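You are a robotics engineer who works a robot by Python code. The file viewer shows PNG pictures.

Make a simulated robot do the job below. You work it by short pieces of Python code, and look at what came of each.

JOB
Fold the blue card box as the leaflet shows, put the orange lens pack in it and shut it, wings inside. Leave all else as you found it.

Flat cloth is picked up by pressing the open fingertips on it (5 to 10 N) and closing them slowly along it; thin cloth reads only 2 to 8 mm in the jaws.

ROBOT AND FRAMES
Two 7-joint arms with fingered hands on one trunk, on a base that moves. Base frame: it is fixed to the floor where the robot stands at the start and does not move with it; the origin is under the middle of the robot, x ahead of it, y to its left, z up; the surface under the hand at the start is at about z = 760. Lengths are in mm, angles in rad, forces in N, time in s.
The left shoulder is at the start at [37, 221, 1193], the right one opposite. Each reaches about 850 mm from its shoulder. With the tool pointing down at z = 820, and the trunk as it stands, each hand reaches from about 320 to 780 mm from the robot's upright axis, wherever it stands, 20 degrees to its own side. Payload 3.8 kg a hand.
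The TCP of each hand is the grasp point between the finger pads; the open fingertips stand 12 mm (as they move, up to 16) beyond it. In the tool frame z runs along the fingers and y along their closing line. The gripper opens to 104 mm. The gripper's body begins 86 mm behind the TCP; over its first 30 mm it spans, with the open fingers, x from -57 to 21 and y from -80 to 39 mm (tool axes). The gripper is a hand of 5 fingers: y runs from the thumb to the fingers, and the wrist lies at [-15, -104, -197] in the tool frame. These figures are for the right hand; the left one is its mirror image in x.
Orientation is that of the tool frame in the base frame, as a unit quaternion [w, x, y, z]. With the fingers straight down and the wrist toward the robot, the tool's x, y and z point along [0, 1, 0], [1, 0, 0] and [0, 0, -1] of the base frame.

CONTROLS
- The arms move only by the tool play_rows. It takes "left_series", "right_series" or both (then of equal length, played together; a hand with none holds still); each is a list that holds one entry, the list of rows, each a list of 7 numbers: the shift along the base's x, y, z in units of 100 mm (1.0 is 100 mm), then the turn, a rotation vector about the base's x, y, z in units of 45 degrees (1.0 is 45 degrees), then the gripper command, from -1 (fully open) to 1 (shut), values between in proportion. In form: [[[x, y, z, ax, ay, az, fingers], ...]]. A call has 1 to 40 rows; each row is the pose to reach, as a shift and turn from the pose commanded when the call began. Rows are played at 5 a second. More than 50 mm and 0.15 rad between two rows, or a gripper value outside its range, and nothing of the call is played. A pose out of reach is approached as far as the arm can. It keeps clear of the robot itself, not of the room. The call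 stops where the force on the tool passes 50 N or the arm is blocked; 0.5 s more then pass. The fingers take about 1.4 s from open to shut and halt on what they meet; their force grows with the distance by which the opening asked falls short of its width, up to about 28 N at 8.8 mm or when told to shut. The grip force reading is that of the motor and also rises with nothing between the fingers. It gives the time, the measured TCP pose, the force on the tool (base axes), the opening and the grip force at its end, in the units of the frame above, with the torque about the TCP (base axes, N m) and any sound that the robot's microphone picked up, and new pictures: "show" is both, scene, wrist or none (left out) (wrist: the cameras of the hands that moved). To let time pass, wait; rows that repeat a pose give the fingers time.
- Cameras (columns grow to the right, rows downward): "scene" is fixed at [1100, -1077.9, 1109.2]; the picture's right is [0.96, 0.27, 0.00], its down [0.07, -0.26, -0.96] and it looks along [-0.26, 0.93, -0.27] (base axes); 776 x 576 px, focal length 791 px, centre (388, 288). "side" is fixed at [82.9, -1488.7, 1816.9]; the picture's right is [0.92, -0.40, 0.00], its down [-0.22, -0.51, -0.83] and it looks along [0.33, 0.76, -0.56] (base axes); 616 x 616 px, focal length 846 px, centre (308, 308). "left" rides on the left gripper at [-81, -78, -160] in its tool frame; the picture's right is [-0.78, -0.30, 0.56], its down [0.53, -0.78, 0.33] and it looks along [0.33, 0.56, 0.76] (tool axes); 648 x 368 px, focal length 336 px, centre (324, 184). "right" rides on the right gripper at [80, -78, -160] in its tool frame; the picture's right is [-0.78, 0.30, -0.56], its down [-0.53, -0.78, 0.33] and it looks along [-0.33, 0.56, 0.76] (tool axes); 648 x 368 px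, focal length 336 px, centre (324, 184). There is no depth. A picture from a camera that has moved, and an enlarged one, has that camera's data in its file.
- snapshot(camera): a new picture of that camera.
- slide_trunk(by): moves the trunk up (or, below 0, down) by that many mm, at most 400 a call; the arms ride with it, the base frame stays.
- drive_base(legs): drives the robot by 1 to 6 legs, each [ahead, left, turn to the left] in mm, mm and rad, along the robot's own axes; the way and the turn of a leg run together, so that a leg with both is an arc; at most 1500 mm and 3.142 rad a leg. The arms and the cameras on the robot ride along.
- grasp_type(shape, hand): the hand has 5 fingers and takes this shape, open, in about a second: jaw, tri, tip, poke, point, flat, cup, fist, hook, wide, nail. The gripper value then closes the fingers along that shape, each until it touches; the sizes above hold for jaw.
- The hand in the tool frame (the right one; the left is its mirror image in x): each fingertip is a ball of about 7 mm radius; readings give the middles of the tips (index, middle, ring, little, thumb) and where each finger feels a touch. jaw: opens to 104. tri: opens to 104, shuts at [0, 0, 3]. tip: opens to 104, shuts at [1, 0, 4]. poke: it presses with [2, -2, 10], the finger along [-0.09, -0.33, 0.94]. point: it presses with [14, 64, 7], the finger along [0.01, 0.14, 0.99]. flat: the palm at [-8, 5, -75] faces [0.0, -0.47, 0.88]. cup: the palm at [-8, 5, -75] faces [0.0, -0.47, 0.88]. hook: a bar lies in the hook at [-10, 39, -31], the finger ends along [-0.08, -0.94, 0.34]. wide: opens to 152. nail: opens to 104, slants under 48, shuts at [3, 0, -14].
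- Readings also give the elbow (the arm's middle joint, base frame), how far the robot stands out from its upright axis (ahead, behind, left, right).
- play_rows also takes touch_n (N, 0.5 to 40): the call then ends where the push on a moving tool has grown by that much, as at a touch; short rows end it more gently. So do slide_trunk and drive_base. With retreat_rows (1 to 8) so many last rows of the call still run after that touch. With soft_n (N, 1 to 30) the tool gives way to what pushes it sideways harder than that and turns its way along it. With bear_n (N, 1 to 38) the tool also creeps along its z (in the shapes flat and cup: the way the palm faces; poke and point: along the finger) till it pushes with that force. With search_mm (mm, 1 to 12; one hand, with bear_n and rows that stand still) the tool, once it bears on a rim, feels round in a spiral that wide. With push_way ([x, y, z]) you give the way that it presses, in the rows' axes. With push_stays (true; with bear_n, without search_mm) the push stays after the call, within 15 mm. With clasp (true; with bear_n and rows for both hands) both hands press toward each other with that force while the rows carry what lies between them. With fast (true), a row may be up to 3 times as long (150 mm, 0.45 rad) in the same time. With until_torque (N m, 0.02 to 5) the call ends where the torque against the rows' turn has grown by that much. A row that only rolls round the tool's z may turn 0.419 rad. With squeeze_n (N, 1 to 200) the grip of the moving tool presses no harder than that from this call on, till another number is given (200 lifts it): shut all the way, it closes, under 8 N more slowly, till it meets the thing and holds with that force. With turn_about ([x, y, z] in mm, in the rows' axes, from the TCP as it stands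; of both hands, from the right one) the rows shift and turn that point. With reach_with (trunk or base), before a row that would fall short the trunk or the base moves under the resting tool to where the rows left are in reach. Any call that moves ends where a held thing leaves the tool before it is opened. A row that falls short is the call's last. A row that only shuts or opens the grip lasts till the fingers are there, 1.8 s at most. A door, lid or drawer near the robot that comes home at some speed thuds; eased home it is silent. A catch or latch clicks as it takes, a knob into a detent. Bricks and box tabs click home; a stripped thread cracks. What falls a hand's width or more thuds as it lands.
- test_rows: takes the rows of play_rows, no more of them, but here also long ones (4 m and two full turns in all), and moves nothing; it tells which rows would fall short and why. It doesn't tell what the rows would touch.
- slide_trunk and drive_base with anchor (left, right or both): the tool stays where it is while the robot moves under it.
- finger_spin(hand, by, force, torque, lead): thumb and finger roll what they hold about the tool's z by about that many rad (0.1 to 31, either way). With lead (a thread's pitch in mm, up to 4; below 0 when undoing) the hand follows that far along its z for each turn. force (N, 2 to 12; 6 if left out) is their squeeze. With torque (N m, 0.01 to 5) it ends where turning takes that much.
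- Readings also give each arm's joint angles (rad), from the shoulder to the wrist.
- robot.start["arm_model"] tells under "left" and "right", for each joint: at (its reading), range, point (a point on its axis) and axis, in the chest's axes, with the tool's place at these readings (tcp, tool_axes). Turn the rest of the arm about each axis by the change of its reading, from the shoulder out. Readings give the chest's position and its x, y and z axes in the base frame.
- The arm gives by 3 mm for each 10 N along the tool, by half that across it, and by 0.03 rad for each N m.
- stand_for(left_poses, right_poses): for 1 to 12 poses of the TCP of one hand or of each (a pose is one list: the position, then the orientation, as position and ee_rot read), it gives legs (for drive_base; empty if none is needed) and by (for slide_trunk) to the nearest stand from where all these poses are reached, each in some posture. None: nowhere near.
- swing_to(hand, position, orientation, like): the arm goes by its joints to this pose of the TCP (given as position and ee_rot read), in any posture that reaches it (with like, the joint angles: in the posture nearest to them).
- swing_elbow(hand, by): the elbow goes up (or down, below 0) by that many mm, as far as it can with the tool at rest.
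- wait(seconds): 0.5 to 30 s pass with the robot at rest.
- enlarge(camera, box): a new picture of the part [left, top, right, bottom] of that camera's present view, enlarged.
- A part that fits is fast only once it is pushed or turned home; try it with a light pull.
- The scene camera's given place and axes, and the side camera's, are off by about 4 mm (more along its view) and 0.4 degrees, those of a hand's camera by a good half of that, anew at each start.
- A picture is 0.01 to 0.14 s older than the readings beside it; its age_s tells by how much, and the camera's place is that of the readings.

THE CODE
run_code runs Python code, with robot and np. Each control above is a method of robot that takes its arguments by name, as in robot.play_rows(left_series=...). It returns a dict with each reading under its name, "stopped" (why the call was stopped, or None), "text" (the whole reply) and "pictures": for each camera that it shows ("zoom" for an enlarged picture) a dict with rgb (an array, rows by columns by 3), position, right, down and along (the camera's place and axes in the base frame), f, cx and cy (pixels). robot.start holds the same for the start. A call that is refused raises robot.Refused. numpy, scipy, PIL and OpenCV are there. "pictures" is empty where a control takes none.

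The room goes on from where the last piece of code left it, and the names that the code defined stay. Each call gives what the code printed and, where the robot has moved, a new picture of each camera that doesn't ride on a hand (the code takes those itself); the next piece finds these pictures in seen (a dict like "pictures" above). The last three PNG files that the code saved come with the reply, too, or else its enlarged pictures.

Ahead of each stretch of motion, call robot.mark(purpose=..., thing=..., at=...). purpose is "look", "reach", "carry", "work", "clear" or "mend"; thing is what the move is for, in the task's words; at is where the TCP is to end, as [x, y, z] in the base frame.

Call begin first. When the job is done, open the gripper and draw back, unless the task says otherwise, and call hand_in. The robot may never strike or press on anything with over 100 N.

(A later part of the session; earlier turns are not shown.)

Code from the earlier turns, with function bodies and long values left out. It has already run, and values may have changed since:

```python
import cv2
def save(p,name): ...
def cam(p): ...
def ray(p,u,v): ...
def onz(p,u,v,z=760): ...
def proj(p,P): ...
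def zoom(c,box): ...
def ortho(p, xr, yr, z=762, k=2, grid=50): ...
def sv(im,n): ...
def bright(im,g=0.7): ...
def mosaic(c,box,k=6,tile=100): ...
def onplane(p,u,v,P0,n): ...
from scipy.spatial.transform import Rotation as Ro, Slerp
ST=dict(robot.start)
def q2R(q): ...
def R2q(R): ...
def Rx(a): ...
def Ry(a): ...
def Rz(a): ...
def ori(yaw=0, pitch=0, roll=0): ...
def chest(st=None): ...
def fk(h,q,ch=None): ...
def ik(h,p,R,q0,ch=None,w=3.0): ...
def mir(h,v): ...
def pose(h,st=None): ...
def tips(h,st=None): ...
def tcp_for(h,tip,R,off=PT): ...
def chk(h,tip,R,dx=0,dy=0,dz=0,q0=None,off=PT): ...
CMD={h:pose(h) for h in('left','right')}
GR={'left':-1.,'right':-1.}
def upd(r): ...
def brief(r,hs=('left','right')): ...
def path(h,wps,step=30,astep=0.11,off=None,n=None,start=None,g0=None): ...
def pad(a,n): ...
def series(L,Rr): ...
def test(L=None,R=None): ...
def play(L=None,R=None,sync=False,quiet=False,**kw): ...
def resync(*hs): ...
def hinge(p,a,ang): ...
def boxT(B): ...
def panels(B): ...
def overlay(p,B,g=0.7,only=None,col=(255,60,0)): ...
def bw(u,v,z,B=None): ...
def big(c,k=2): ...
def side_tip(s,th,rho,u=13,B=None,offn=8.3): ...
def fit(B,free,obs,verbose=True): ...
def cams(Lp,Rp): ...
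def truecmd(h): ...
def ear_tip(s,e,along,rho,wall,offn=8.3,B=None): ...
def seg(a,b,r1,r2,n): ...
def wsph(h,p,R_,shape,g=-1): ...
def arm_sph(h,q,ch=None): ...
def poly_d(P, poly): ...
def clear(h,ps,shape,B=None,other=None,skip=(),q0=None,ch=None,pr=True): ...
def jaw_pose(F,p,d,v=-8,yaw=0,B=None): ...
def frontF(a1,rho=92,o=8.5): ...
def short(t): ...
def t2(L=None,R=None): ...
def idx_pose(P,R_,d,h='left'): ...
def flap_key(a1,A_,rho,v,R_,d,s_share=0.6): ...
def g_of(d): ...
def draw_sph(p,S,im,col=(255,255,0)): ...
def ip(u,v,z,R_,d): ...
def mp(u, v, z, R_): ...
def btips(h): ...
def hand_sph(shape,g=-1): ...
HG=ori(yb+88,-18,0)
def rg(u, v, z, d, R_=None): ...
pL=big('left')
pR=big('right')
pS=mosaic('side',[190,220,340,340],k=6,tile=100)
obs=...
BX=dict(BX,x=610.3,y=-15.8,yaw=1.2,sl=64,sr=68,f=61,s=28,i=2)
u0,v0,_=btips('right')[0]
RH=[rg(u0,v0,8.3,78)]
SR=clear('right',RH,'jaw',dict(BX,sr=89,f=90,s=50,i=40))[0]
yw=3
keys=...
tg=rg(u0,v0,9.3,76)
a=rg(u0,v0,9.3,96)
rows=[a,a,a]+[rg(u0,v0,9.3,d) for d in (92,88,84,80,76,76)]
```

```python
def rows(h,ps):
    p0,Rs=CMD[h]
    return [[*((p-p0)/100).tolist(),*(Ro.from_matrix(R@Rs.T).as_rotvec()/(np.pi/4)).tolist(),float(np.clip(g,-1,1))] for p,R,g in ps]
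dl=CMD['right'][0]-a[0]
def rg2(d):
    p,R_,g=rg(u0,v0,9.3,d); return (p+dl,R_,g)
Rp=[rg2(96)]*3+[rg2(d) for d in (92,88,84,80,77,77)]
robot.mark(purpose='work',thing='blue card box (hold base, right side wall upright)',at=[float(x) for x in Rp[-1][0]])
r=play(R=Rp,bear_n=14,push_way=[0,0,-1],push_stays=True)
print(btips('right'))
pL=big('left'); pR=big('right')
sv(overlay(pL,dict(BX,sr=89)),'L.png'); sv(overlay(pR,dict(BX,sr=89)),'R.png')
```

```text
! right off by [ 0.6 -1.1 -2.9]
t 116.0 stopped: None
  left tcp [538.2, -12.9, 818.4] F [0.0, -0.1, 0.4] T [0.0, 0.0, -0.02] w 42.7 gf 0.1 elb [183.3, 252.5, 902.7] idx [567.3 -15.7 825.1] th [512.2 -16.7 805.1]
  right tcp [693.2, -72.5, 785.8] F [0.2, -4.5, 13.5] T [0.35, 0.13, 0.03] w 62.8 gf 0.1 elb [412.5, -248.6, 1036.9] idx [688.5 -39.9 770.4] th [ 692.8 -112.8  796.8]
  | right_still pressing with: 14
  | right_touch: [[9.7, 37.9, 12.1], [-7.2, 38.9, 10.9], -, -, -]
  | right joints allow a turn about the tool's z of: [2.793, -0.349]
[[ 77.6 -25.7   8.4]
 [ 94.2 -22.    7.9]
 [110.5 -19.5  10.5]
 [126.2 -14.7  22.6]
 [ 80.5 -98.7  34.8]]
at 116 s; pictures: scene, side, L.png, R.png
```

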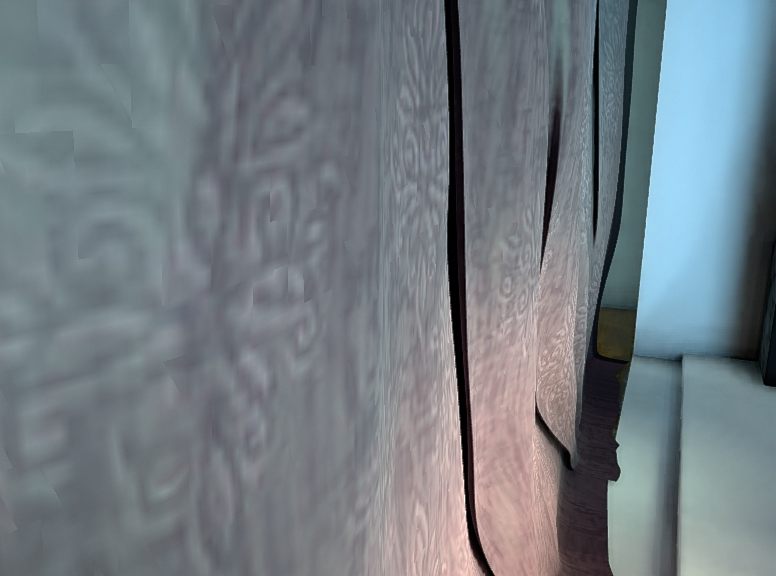

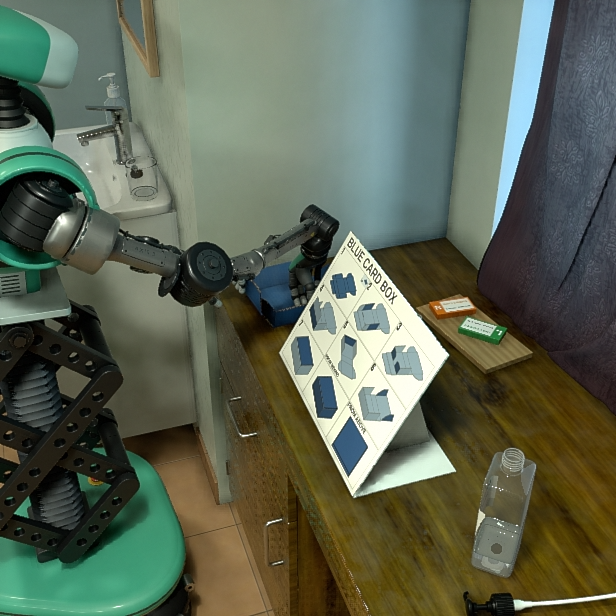

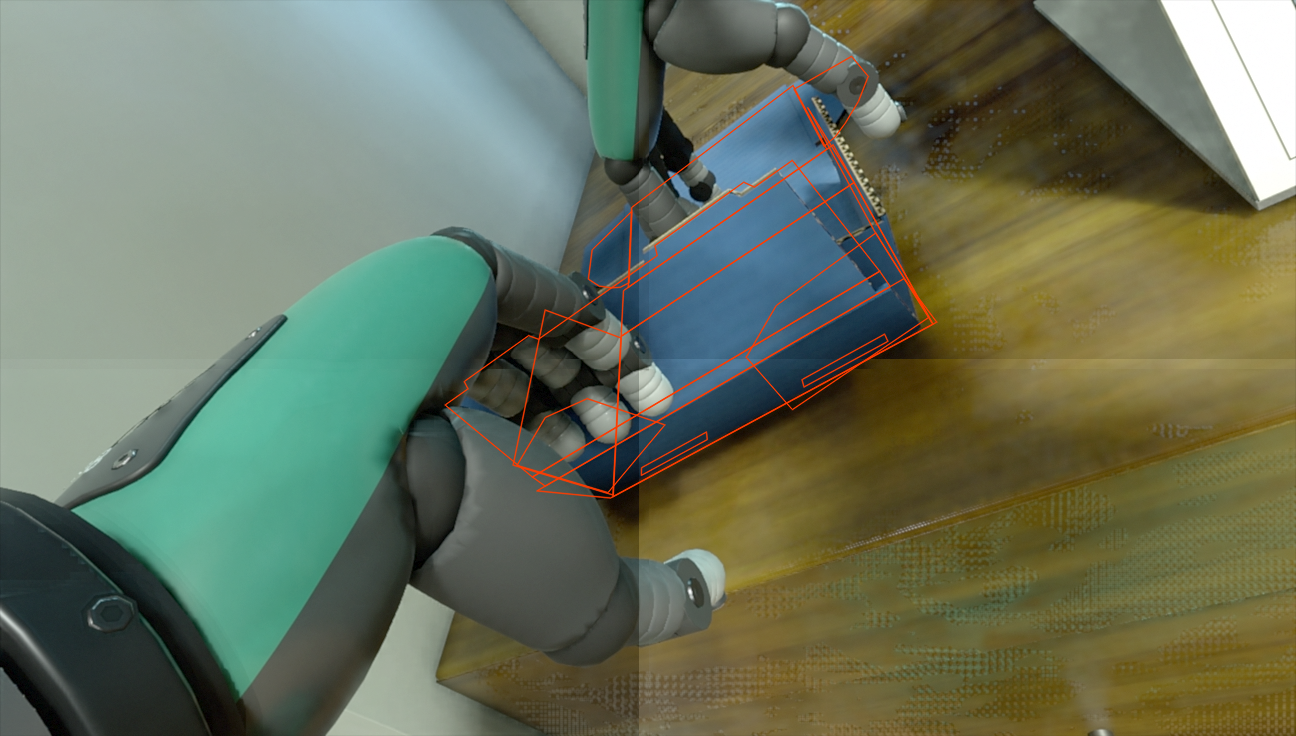

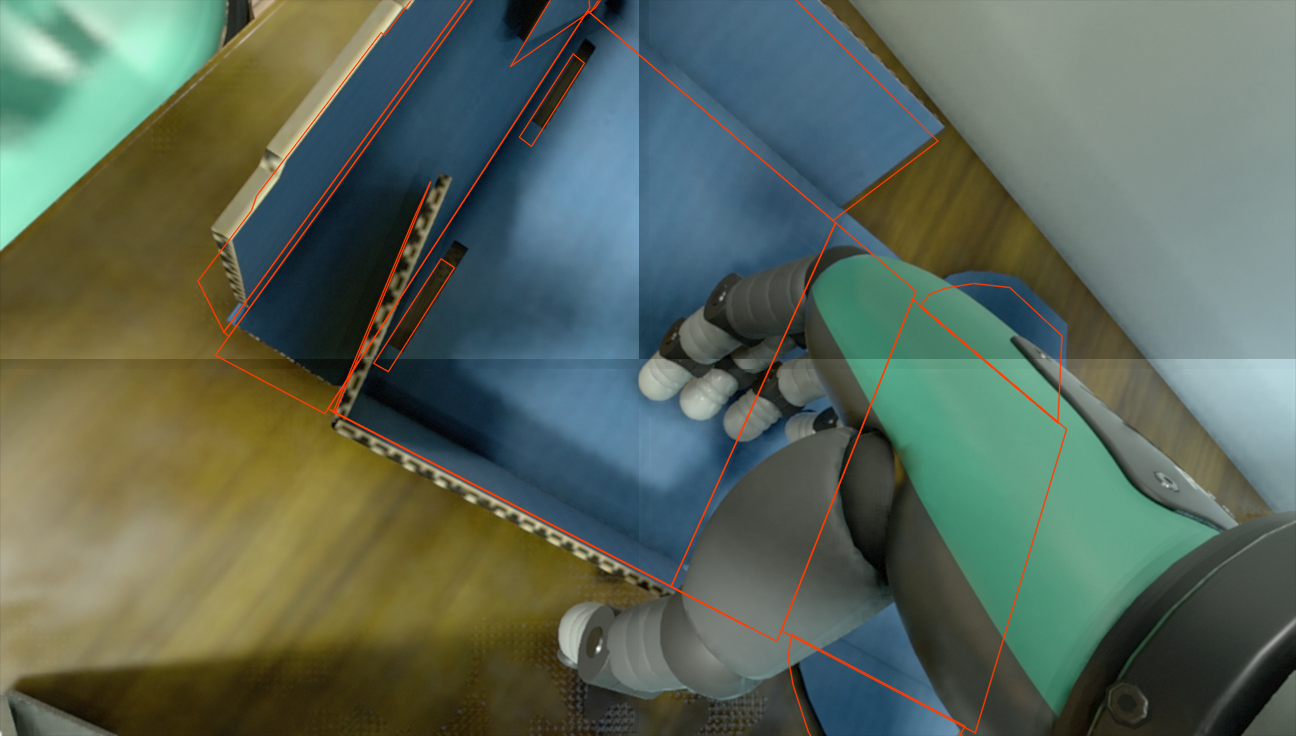

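```python
obs=[(pR,'slotr',0,455,241),(pR,'slotr',1,468,249),(pR,'slotr',2,402,352),(pR,'slotr',3,390,345),
(pR,'slotl',0,531,123),(pR,'slotl',1,543,131),(pR,'slotl',2,596,47),(pR,'slotl',3,585,40),
(pR,'sl',2,944,127),(pR,'sr',3,335,425),(pR,'f',2,229,320),(pR,'i',10,222,237),(pR,'er',3,443,177),
(pL,'sr',3,883,216),(pL,'sr',2,817,98),(pL,'f',2,886,284),(pL,'i',10,776,170),(pL,'base',3,919,322)]
B2=fit(BX,['x','y','yaw','sl','sr','f','s','er'],obs)
a_=mosaic('left',[380,10,480,180],k=5,tile=100); b_=mosaic('right',[240,230,400,368],k=5,tile=100)
sv(bright(a_['rgb'],0.7),'a.png'); sv(bright(b_['rgb'],0.7),'b.png')
```

```text
{'x': 611.2, 'y': -9.6, 'yaw': 1.3, 'sl': 62.9, 'sr': 76.7, 'f': 59.7, 's': 28.5, 'er': 81.3} res [-0.1, 0.8, -0.0, 1.0, 0.4, 0.7, -0.3, 0.4, 0.0, 0.3, 0.0, 0.6, -0.4, 1.3, -0.4, 0.6, 0.2, -0.0, -1.6, 1.1, 1.2, 2.1, 0.1, 0.8, -0.4, 0.9, 0.6, 2.6, -0.9, 2.5, -0.2, 1.7, -0.7, 1.6, -1.4, 3.1]
at 116 s; pictures: a.png, b.png
```

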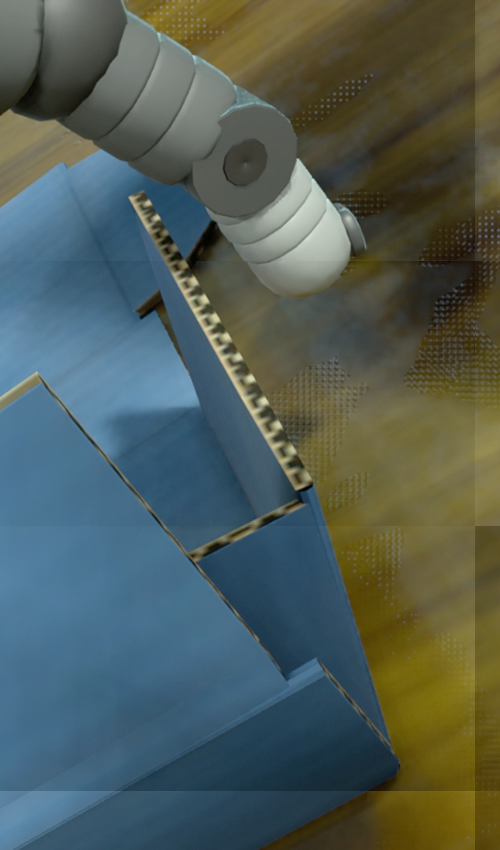

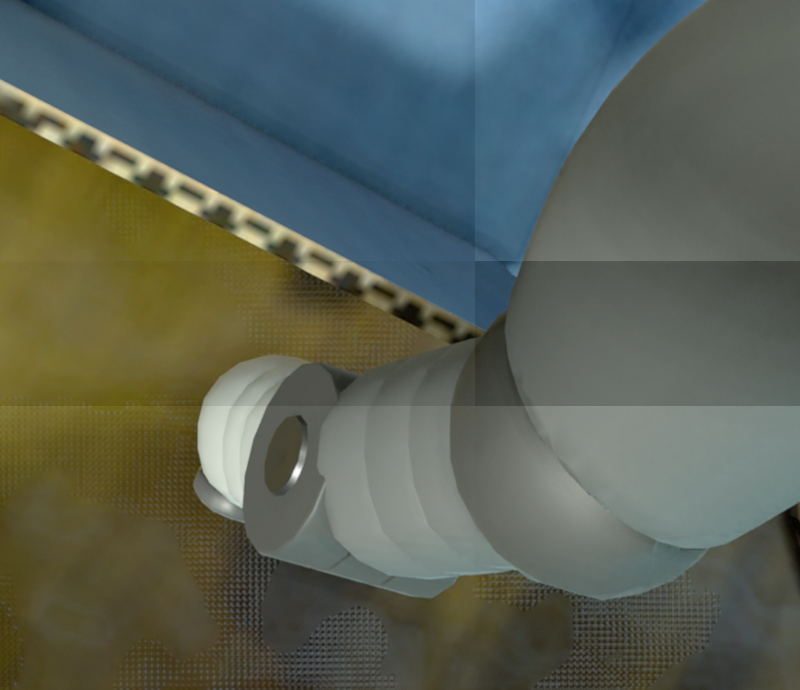

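```python
BX=dict(BX,x=611.0,y=-10.6,yaw=1.3,sl=63,sr=77,f=60,s=28,er=81)
print(ST['right_fingertips'],btips('right'))
p,R_=pose('right')
H=wsph('right',p,R_,'jaw',GR['right'])
def drawS(pic,H,im=None):
    im=bright(pic['rgb'],0.7).copy() if im is None else im
    for s in H:
        dd=(s[:3]-np.array(pic['position']))@np.array(pic['along'])
        if dd<20: continue
        c=proj(pic,s[:3]); cv2.circle(im,(int(c[0]),int(c[1])),int(s[3]*pic['f']/dd),(0,255,0),1)
    return im
im=drawS(a_,np.r_[H[-8:],[[*tips('right')[4],7]]],overlay(a_,BX,only=['sr','er','f']))
sv(im,'a.png')
for sr in (77,85,88,90):
    P=panels(dict(BX,sr=sr))['sr']; dd=poly_d(H[:,:3],P)-H[:,3]-1.3; print(sr,dd.min().round(1),dd.argmin())
print(H[-1],tips('right')[4])
```

```text
[[5.0, 35.8, 4.1], [-11.4, 39.9, 3.4], [-27.7, 41.9, 0.1], [-43.3, 43.0, -12.9], [0.1, -41.7, 2.5]] [[  76.8  -31.     8.4]
 [  93.3  -27.4    7.9]
 [ 109.7  -24.9   10.5]
 [ 125.3  -20.1   22.6]
 [  79.5 -104.    34.8]]
77 -0.9 54
85 5.5 54
88 7.4 53
90 8.6 53
[ 692.9 -109.6  796.2    8.5] [ 692.8 -112.8  796.8]
at 116 s; pictures: a.png
```

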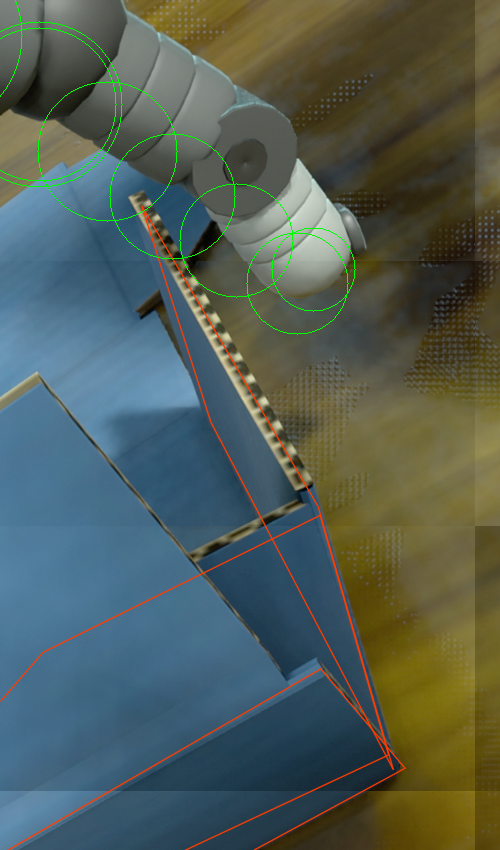

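```python
print(truecmd('right'))
p0=CMD['right'][0]; CMD['right']=(p0,HG)
Rp=[(p0,HG,g_of(d)) for d in (72,68,64,61,61)]
robot.mark(purpose='work',thing='blue card box (right side wall upright)',at=[float(x) for x in p0])
r=play(R=Rp,bear_n=14,push_way=[0,0,-1],push_stays=True)
print(ST['right_fingertips'],btips('right'))
pL=big('left'); pR=big('right')
sv(overlay(pL,dict(BX,sr=89)),'L.png'); sv(overlay(pR,dict(BX,sr=89)),'R.png')
```

```text
[-0.8  1.9 -6.8]
  ! right off by [ 1.6 -2.5  5.9]
t 119.2 stopped: None
  left tcp [537.7, -13.0, 818.6] F [0.6, -0.2, 0.1] T [0.0, -0.02, 0.0] w 42.7 gf 0.0 elb [183.3, 252.5, 902.7] idx [566.8 -15.8 825.3] th [511.7 -16.8 805.3]
  right tcp [694.0, -73.1, 784.9] F [-1.8, -5.5, 17.5] T [0.31, 0.1, 0.05] w 52.2 gf 0.0 elb [415.2, -249.5, 1031.9] idx [687.3 -45.5 771.9] th [ 693.5 -107.4  792.9]
  | left_mean force: [-0.26, 0.05, 0.14]
  | right_mean force: [-0.68, -0.22, 12.9]
  | right_still pressing with: 14
  | right_touch: [[9.8, 32.2, 12.1], [-6.2, 33.6, 11.7], -, -, -]
  | right joints allow a turn about the tool's z of: [2.618, -0.175]
[[6.9, 30.3, 3.6], [-11.2, 34.6, 3.7], [-26.9, 34.0, 0.3], [-42.7, 36.3, -12.3], [0.3, -35.1, 3.2]] [[ 75.5 -36.6   9.9]
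 [ 93.7 -33.    8.5]
 [109.3 -32.9  12.1]
 [125.2 -27.1  23.4]
 [ 80.3 -98.7  30.9]]
at 119 s; pictures: scene, side, L.png, R.png
```

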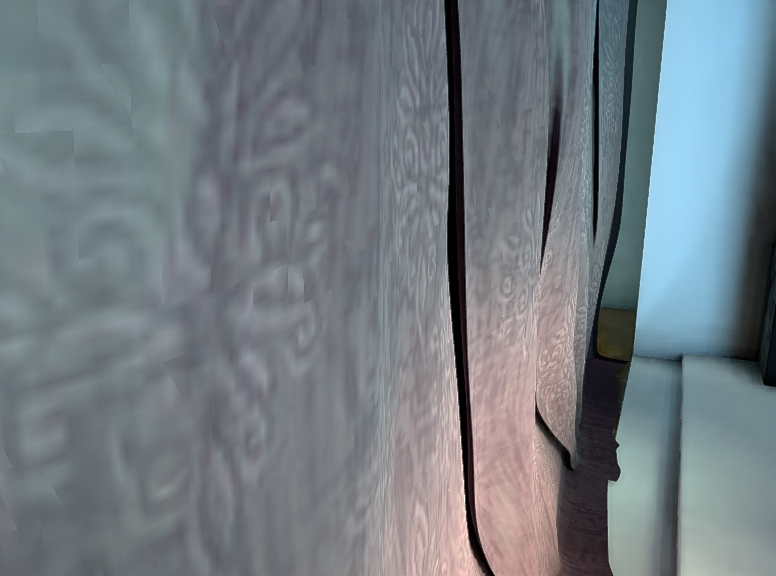

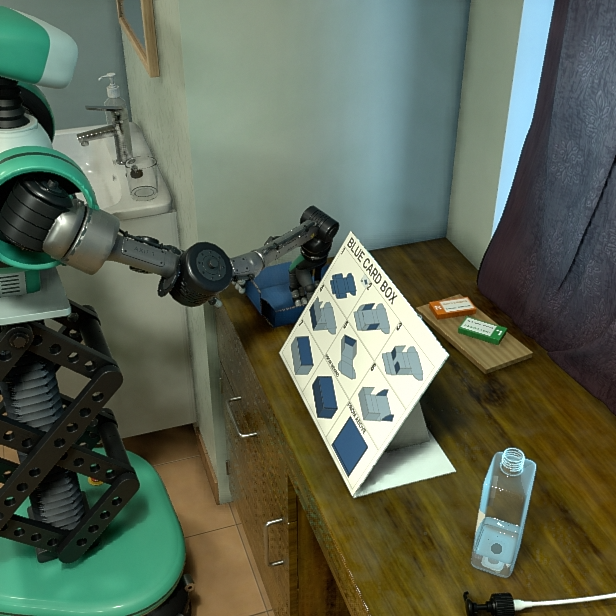

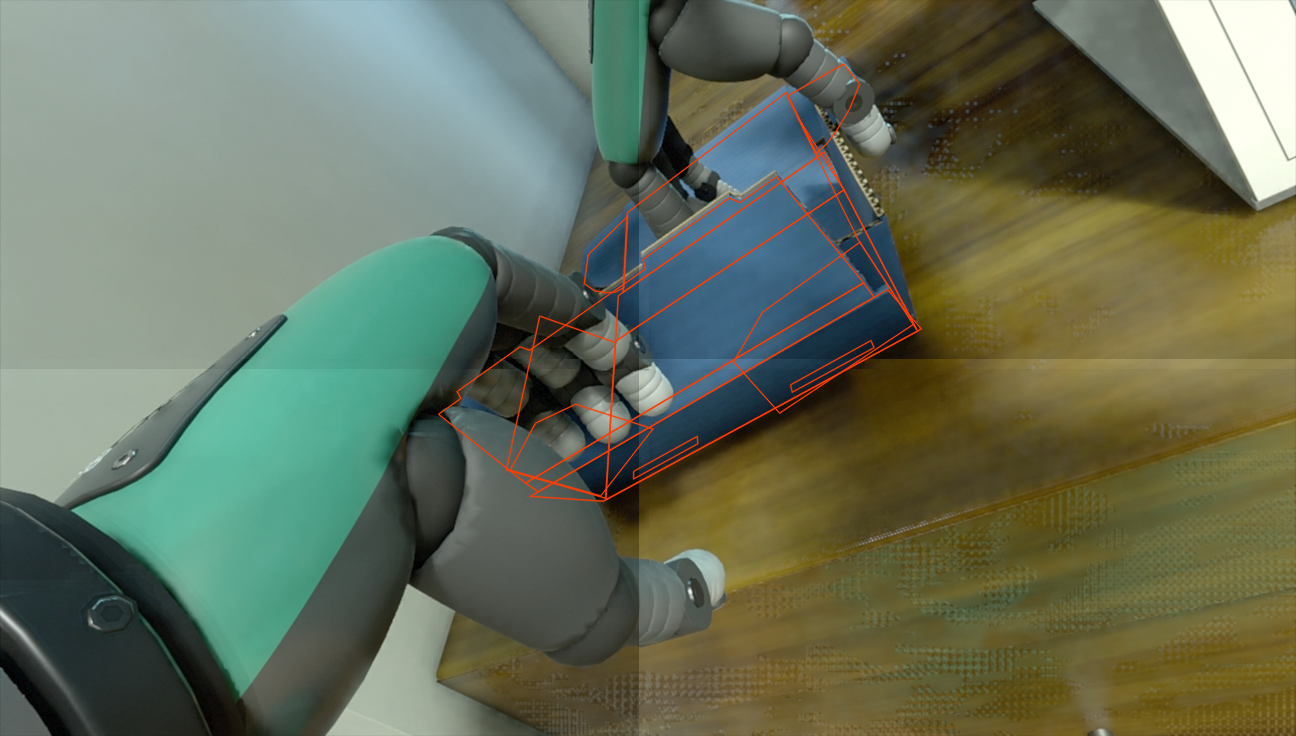

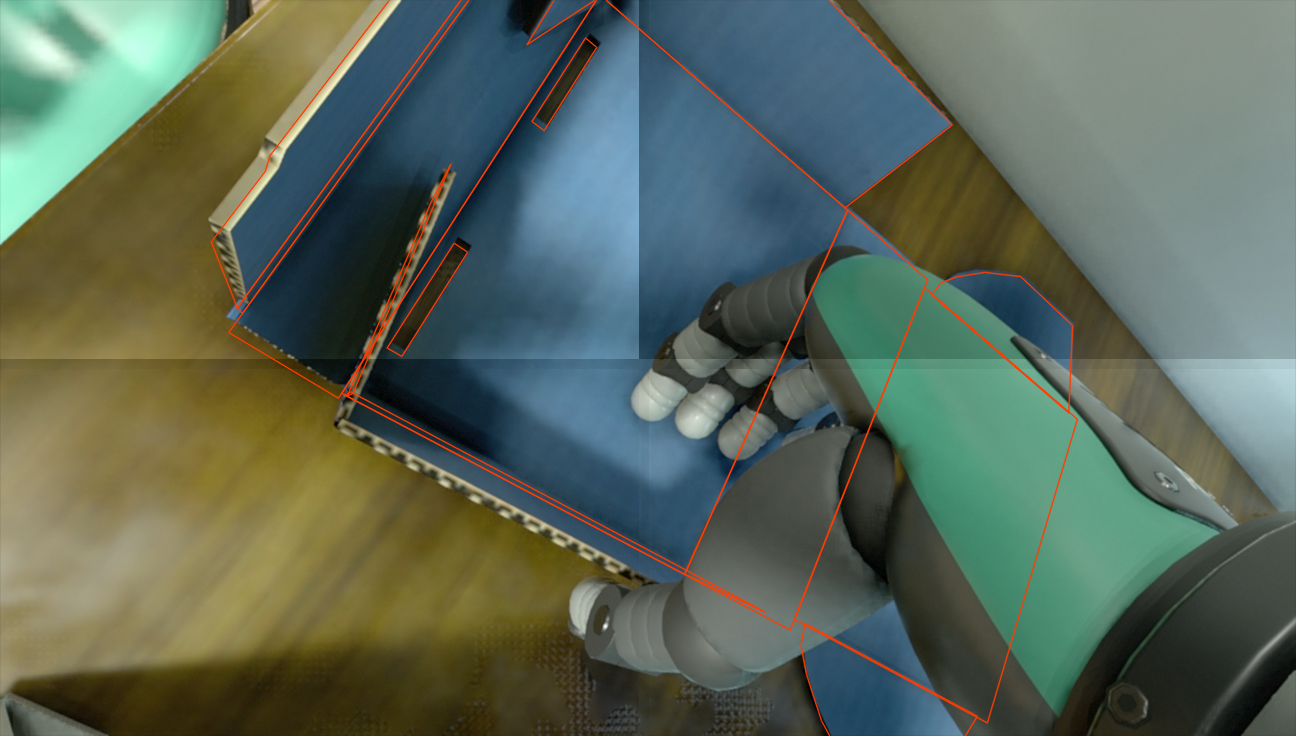

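```python
for k in range(2):
    r=upd(robot.wait(seconds=0.5)); brief(r,('right',)); print(ST['right_fingertips'],ST['right_ee_rot'])
```

```text
t 119.7 stopped: None
  right tcp [694.5, -72.5, 785.0] F [-1.9, -6.7, 17.8] T [0.39, 0.07, 0.12] w 52.6 gf 0.0 elb [412.7, -248.6, 1035.7] idx [689.3 -42.5 770.6] th [ 694.  -106.8  793.1]
  | left_mean force: [-0.05, -0.34, 0.09]
  | left_touch: [-, [11.0, 50.0, -3.5], -, -, -]
  | right_mean force: [-1.46, -5.95, 17.7]
  | right_still pressing with: 14
  | right_touch: [[10.0, 35.2, 12.6], [-7.1, 33.8, 11.6], -, -, -]
[[5.4, 33.0, 4.1], [-10.8, 34.8, 3.8], [-26.9, 34.0, 0.3], [-42.7, 36.3, -12.3], [0.3, -35.1, 3.2]] [0.003, 0.003, 0.987, -0.161]
t 120.2 stopped: None
  right tcp [693.4, -73.5, 786.5] F [1.2, -5.4, 14.5] T [0.3, 0.13, 0.07] w 54.1 gf 0.0 elb [413.0, -254.8, 1034.6] idx [687.7 -42.1 771.8] th [ 692.9 -107.8  794.6]
  | left_mean force: [-0.51, -0.06, 0.37]
  | left_touch: [-, [10.6, 50.4, -3.1], -, -, -]
  | right_mean force: [0.16, -5.82, 15.26]
  | right_still pressing with: 14
  | right_touch: [[9.8, 37.5, 12.3], [-6.8, 35.1, 12.1], -, -, -]
[[6.0, 34.4, 3.9], [-10.6, 35.7, 4.6], [-26.9, 34.0, 0.3], [-42.7, 36.3, -12.3], [0.3, -35.1, 3.2]] [0.003, 0.003, 0.987, -0.161]
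at 120 s; pictures: scene, side
```

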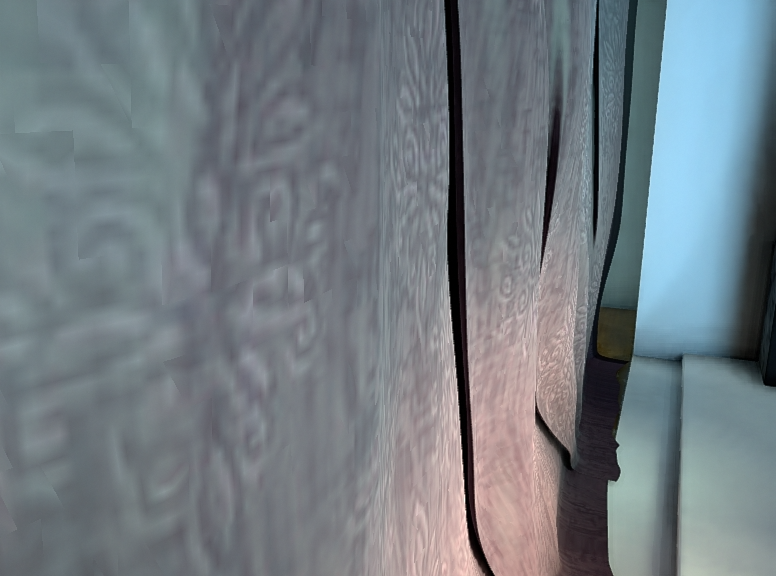

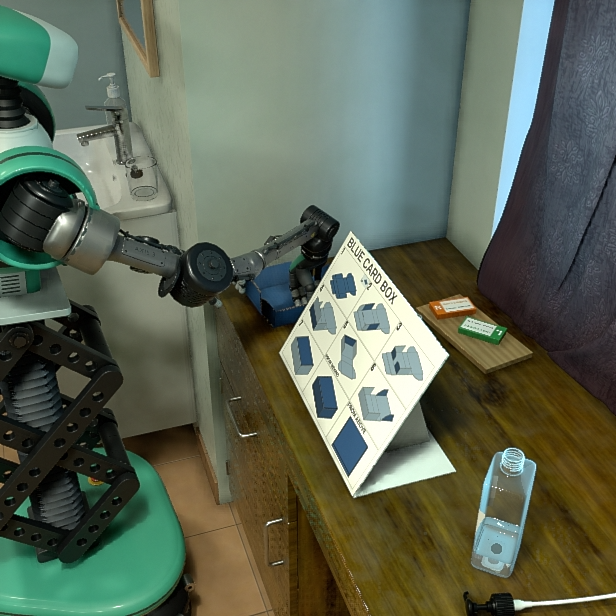

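```python
def g_of(d): return float(np.clip(1-(d-14)/52,-1,1))
print(truecmd('right'))
p0=CMD['right'][0]; CMD['right']=(p0,HG)
print(p0)
robot.mark(purpose='mend',thing='blue card box (steady the hold)',at=[float(x) for x in p0+[0,0,1.5]])
r=play(R=[(p0+[0,0,1.5],HG,GR['right'])]*3)
print(ST['right_fingertips'])
pL=big('left'); pR=big('right')
sv(overlay(pL,dict(BX,sr=80)),'L.png'); sv(overlay(pR,dict(BX,sr=80)),'R.png')
```

```text
[-0.9  1.3 -6. ]
[693.1 -71.8 778.9]
  ! right off by [ 0.4 -0.7  5.7]
t 121.4 stopped: None
  left tcp [538.2, -12.8, 818.4] F [-0.2, -0.6, -0.4] T [0.02, -0.05, 0.04] w 42.7 gf 0.1 elb [183.3, 252.5, 902.7] idx [567.3 -15.6 825.1] th [512.2 -16.6 805.1]
  right tcp [693.5, -72.5, 786.1] F [-0.2, -4.5, 11.8] T [0.28, 0.11, 0.08] w 55.1 gf 0.1 elb [413.3, -250.2, 1037.0] idx [687.7 -41.1 771.4] th [ 693.  -106.8  794.3]
  | left_mean force: [-0.22, -0.11, 0.18]
  | left_touch: [-, [10.5, 50.4, -3.4], -, -, -]
  | right_mean force: [-0.42, -4.94, 12.62]
  | right_touch: [[10.3, 38.0, 10.4], -, -, -, -]
  | right joints allow a turn about the tool's z of: [2.793, -0.349]
[[6.0, 34.4, 3.9], [-10.5, 35.5, 3.2], [-26.9, 34.0, 0.3], [-42.7, 36.3, -12.3], [0.3, -35.1, 3.2]]
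at 121 s; pictures: scene, side, L.png, R.png
```

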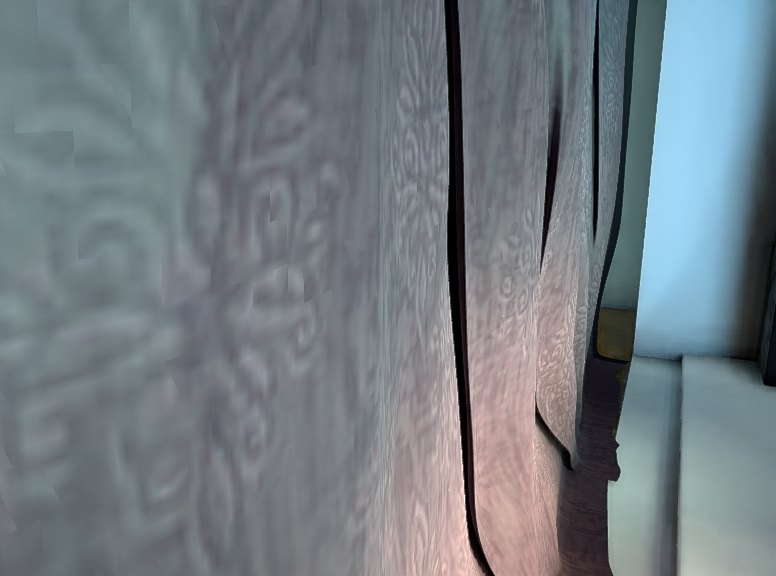

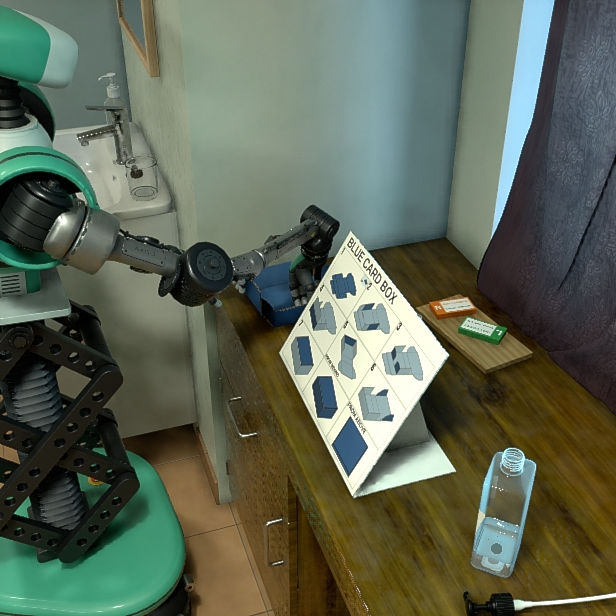

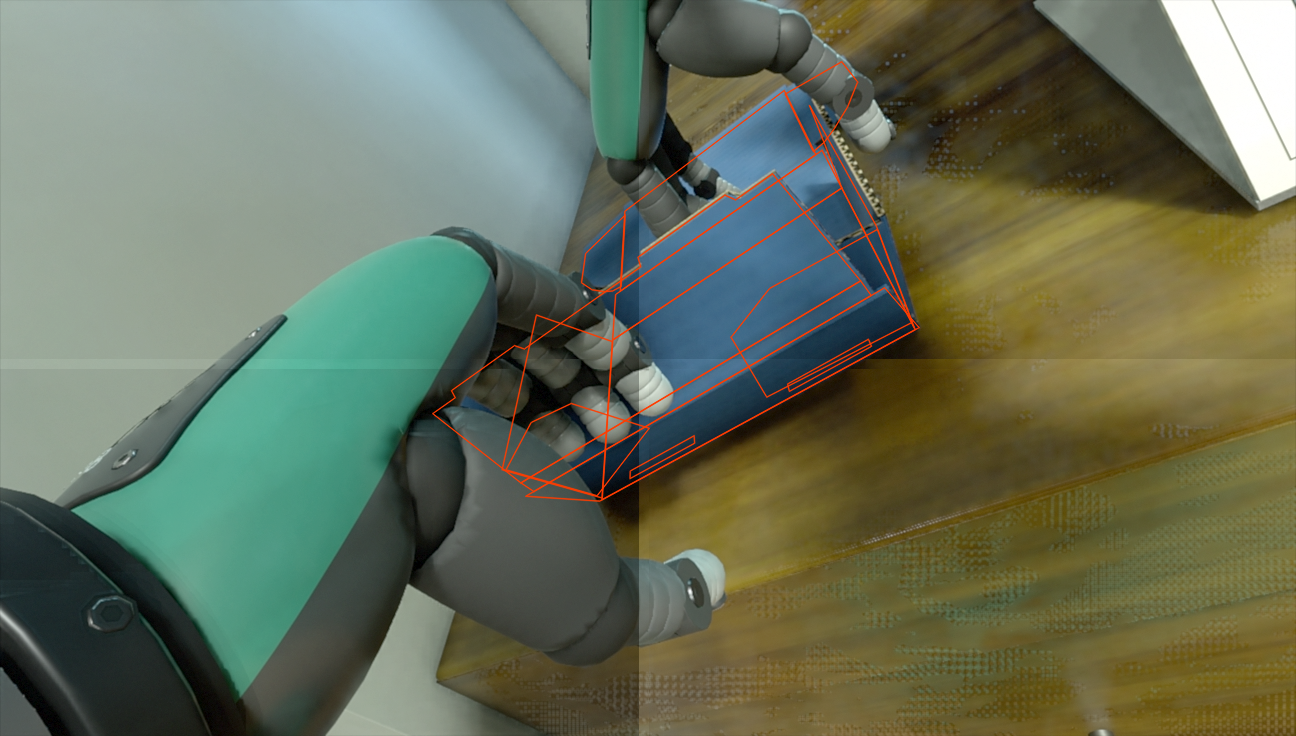

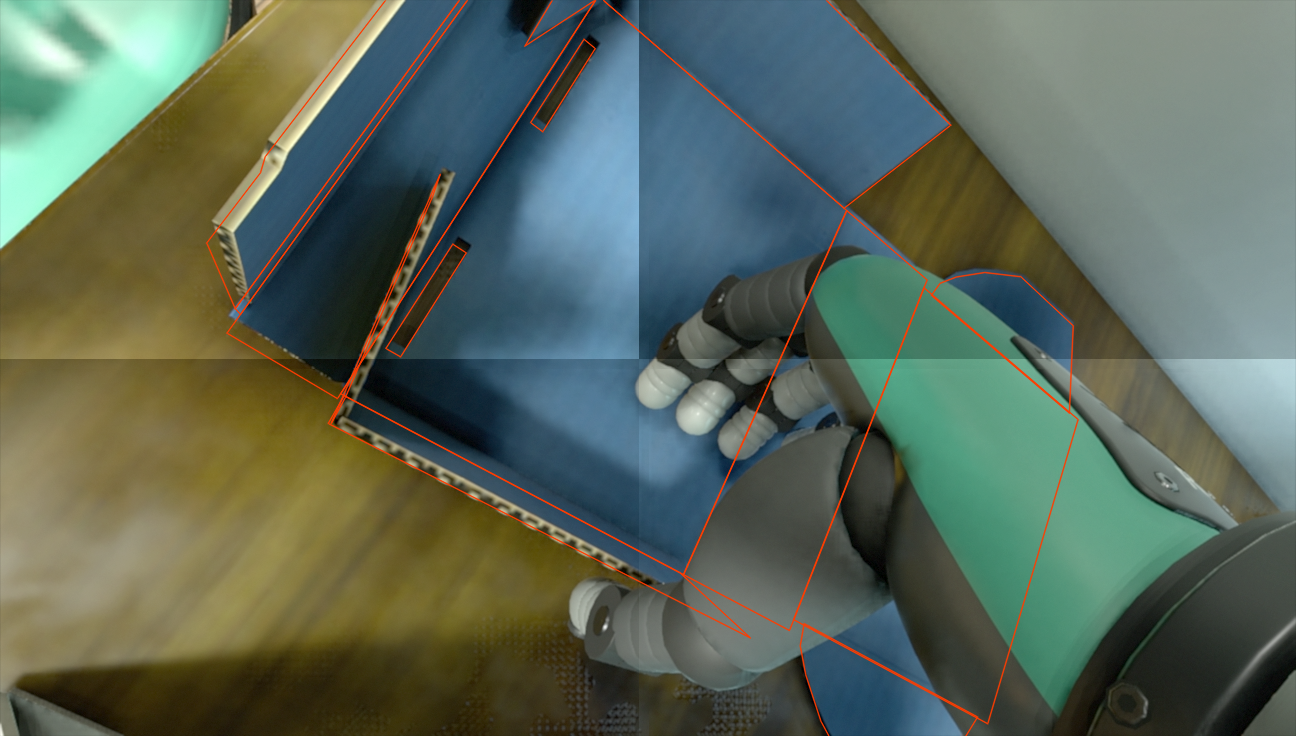

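```python
def ontool(pic,h,u,v,x):
    p,R_=pose(h); o=R_.T@(np.array(pic['position'])-p); d=R_.T@ray(pic,u,v)
    return (o+d*(x-o[0])/d[0]).round(1)
print(ST['left_fingertips'])
a_=mosaic('left',[210,100,370,240],k=5,tile=100); b_=mosaic('right',[290,110,450,250],k=5,tile=100)
c_=mosaic('side',[210,260,270,320],k=6,tile=100)
sv(bright(a_['rgb'],0.7),'a.png'); sv(bright(b_['rgb'],0.7),'b.png'); sv(cv2.resize(c_['rgb'],None,fx=2,fy=2),'c.png')
```

```text
[[-5.9, 29.0, 4.6], [11.7, 28.8, 3.9], [27.3, 29.3, -0.3], [43.1, 31.5, -11.4], [-1.0, -29.3, 2.4]]
at 121 s; pictures: a.png, b.png, c.png
```

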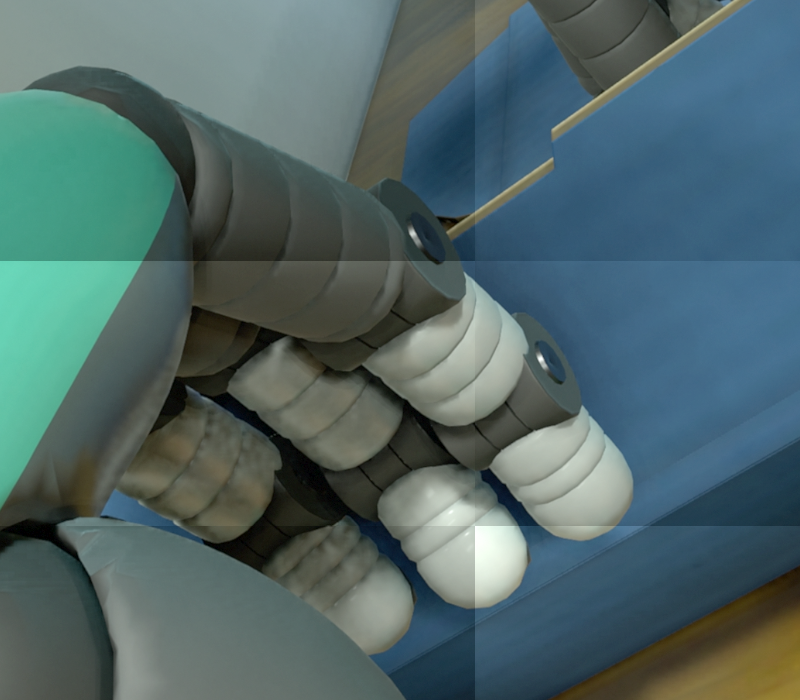

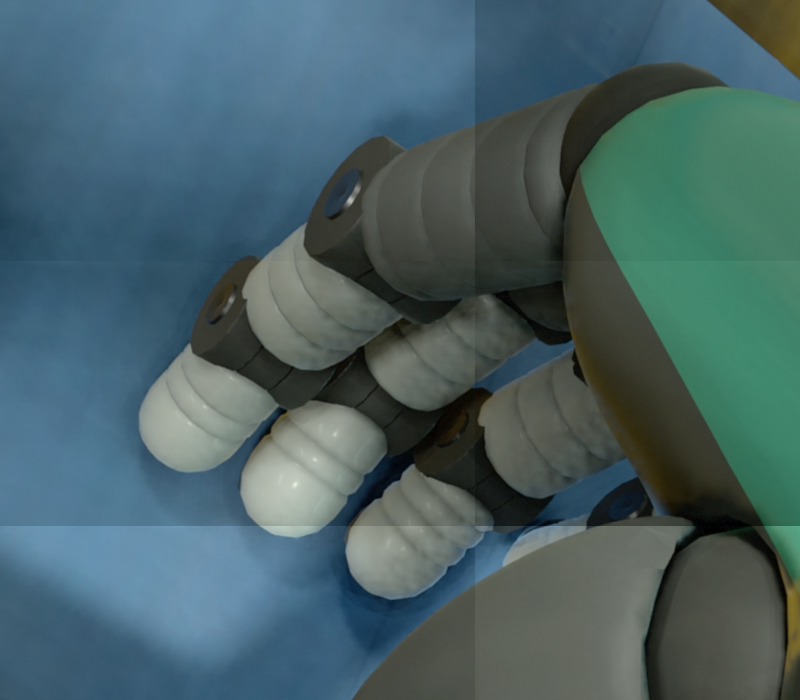

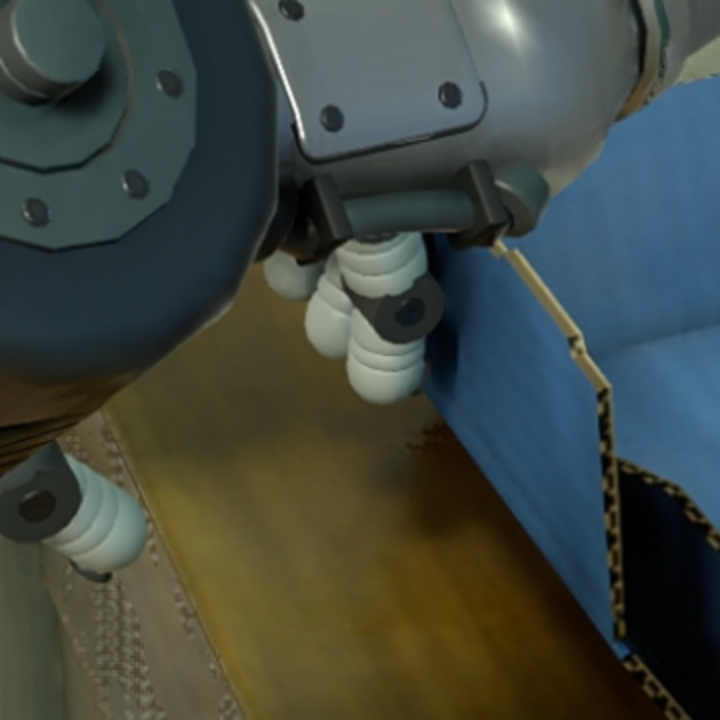

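```python
def ontool(pic,h,u,v,x):
    p,R_=pose(h); o,d=ray(pic,u,v); o=R_.T@(o-p); d=R_.T@d
    return (o+d*(x-o[0])/d[0]).round(1)
print('L tip',ontool(a_,'left',583,492,-6),'DIP',ontool(a_,'left',550,361,-13.5),'PIP',ontool(a_,'left',427,237,-14.5))
print('R tip',ontool(b_,'right',187,425,6),'DIP',ontool(b_,'right',222,302,13.5),'PIP',ontool(b_,'right',344,192,14.5))
print('L mid tip',ontool(a_,'left',473,555,11.5))
r=upd(robot.wait(seconds=0.5)); brief(r); print(ST['right_fingertips'])
```

```text
L tip [-6.  32.   6.3] DIP [-13.5  42.6  -5.8] PIP [-14.5  50.  -28.3]
R tip [ 6.  33.7 -0. ] DIP [ 13.5  41.9 -13.5] PIP [ 14.5  46.4 -35.8]
L mid tip [11.5 33.1  5.8]
t 121.9 stopped: None
  left tcp [538.3, -12.7, 818.5] F [0.5, -0.4, -0.7] T [0.0, 0.01, -0.01] w 42.7 gf 0.0 elb [183.3, 252.5, 902.7] idx [567.4 -15.5 825.2] th [512.3 -16.5 805.2]
  right tcp [693.5, -72.3, 785.8] F [-1.5, -4.2, 11.1] T [0.24, 0.11, 0.06] w 54.2 gf 0.0 elb [413.3, -250.2, 1037.0] idx [688.3 -39.8 772.1] th [ 693.  -106.6  794. ]
  | left_mean force: [0.01, -0.1, 0.26]
  | right_mean force: [-0.34, -4.49, 11.26]
  | right_touch: [[10.3, 37.2, 10.0], -, -, -, -]
[[5.4, 35.2, 2.6], [-11.4, 34.1, 4.4], [-26.9, 34.0, 0.3], [-42.7, 36.3, -12.3], [0.3, -35.1, 3.2]]
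at 122 s; pictures: scene, side
```

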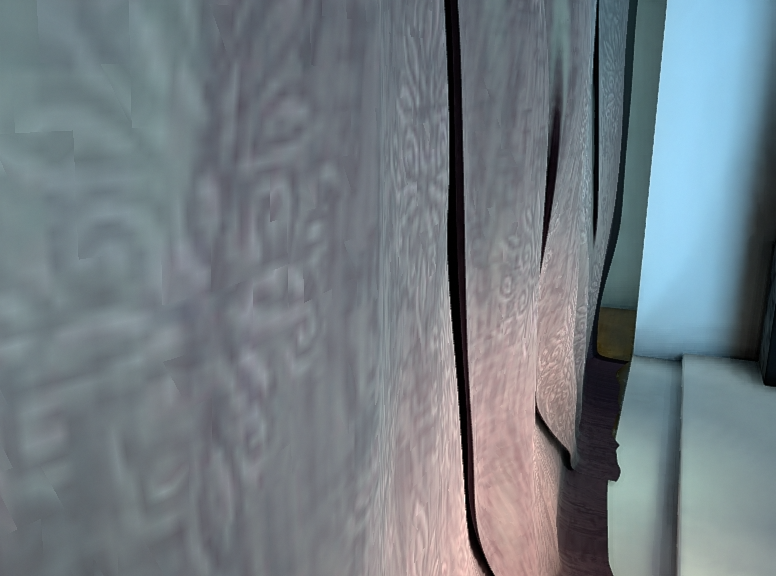

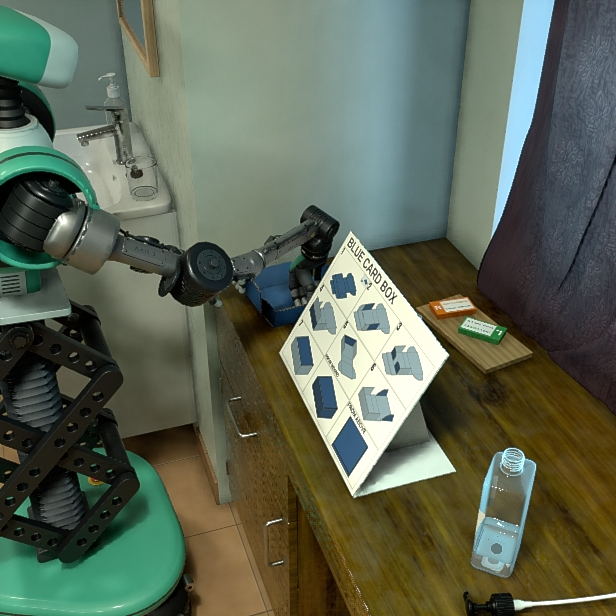

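```python
p0=CMD['right'][0]; print(p0)
Rp=[(p0+[0,0,-(69-d)*0.155-0.3*k/4],HG,g_of(d)) for k,d in enumerate((65,61,57,54,54),1)]
robot.mark(purpose='work',thing='blue card box (right side wall upright)',at=[float(x) for x in Rp[-1][0]])
r=play(R=Rp)
print(ST['right_fingertips'],btips('right'))
pL=big('left'); pR=big('right')
sv(overlay(pL,dict(BX,sr=89)),'L.png'); sv(overlay(pR,dict(BX,sr=89)),'R.png')
```

```text
[693.1 -71.8 780.4]
  ! right off by [ 0.1 -0.8  4.8]
t 124.3 stopped: None
  left tcp [538.3, -12.8, 818.2] F [-0.5, 0.2, 0.5] T [0.03, -0.04, -0.01] w 42.8 gf 0.1 elb [183.3, 252.5, 902.7] idx [567.4 -15.6 824.9] th [512.3 -16.6 804.9]
  right tcp [693.2, -72.6, 782.5] F [-0.7, -4.3, 10.5] T [0.13, 0.05, 0.04] w 38.4 gf 0.0 elb [415.2, -251.4, 1037.2] idx [687.  -50.4 771.1] th [693.  -99.7 788.8]
  | right_touch: [[10.1, 25.3, 12.0], [-7.1, 25.4, 13.1], -, -, -]
  | right joints allow a turn about the tool's z of: [2.618, -0.175]
[[6.3, 24.7, 3.6], [-11.1, 26.6, 4.1], [-26.9, 26.9, 0.1], [-43.0, 30.0, -12.2], [0.1, -27.7, 2.8]] [[ 75.1 -41.5   9.1]
 [ 92.5 -40.3   8.1]
 [108.4 -39.1  11.8]
 [124.6 -32.6  22.5]
 [ 79.9 -91.   26.8]]
at 124 s; pictures: scene, side, L.png, R.png
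```

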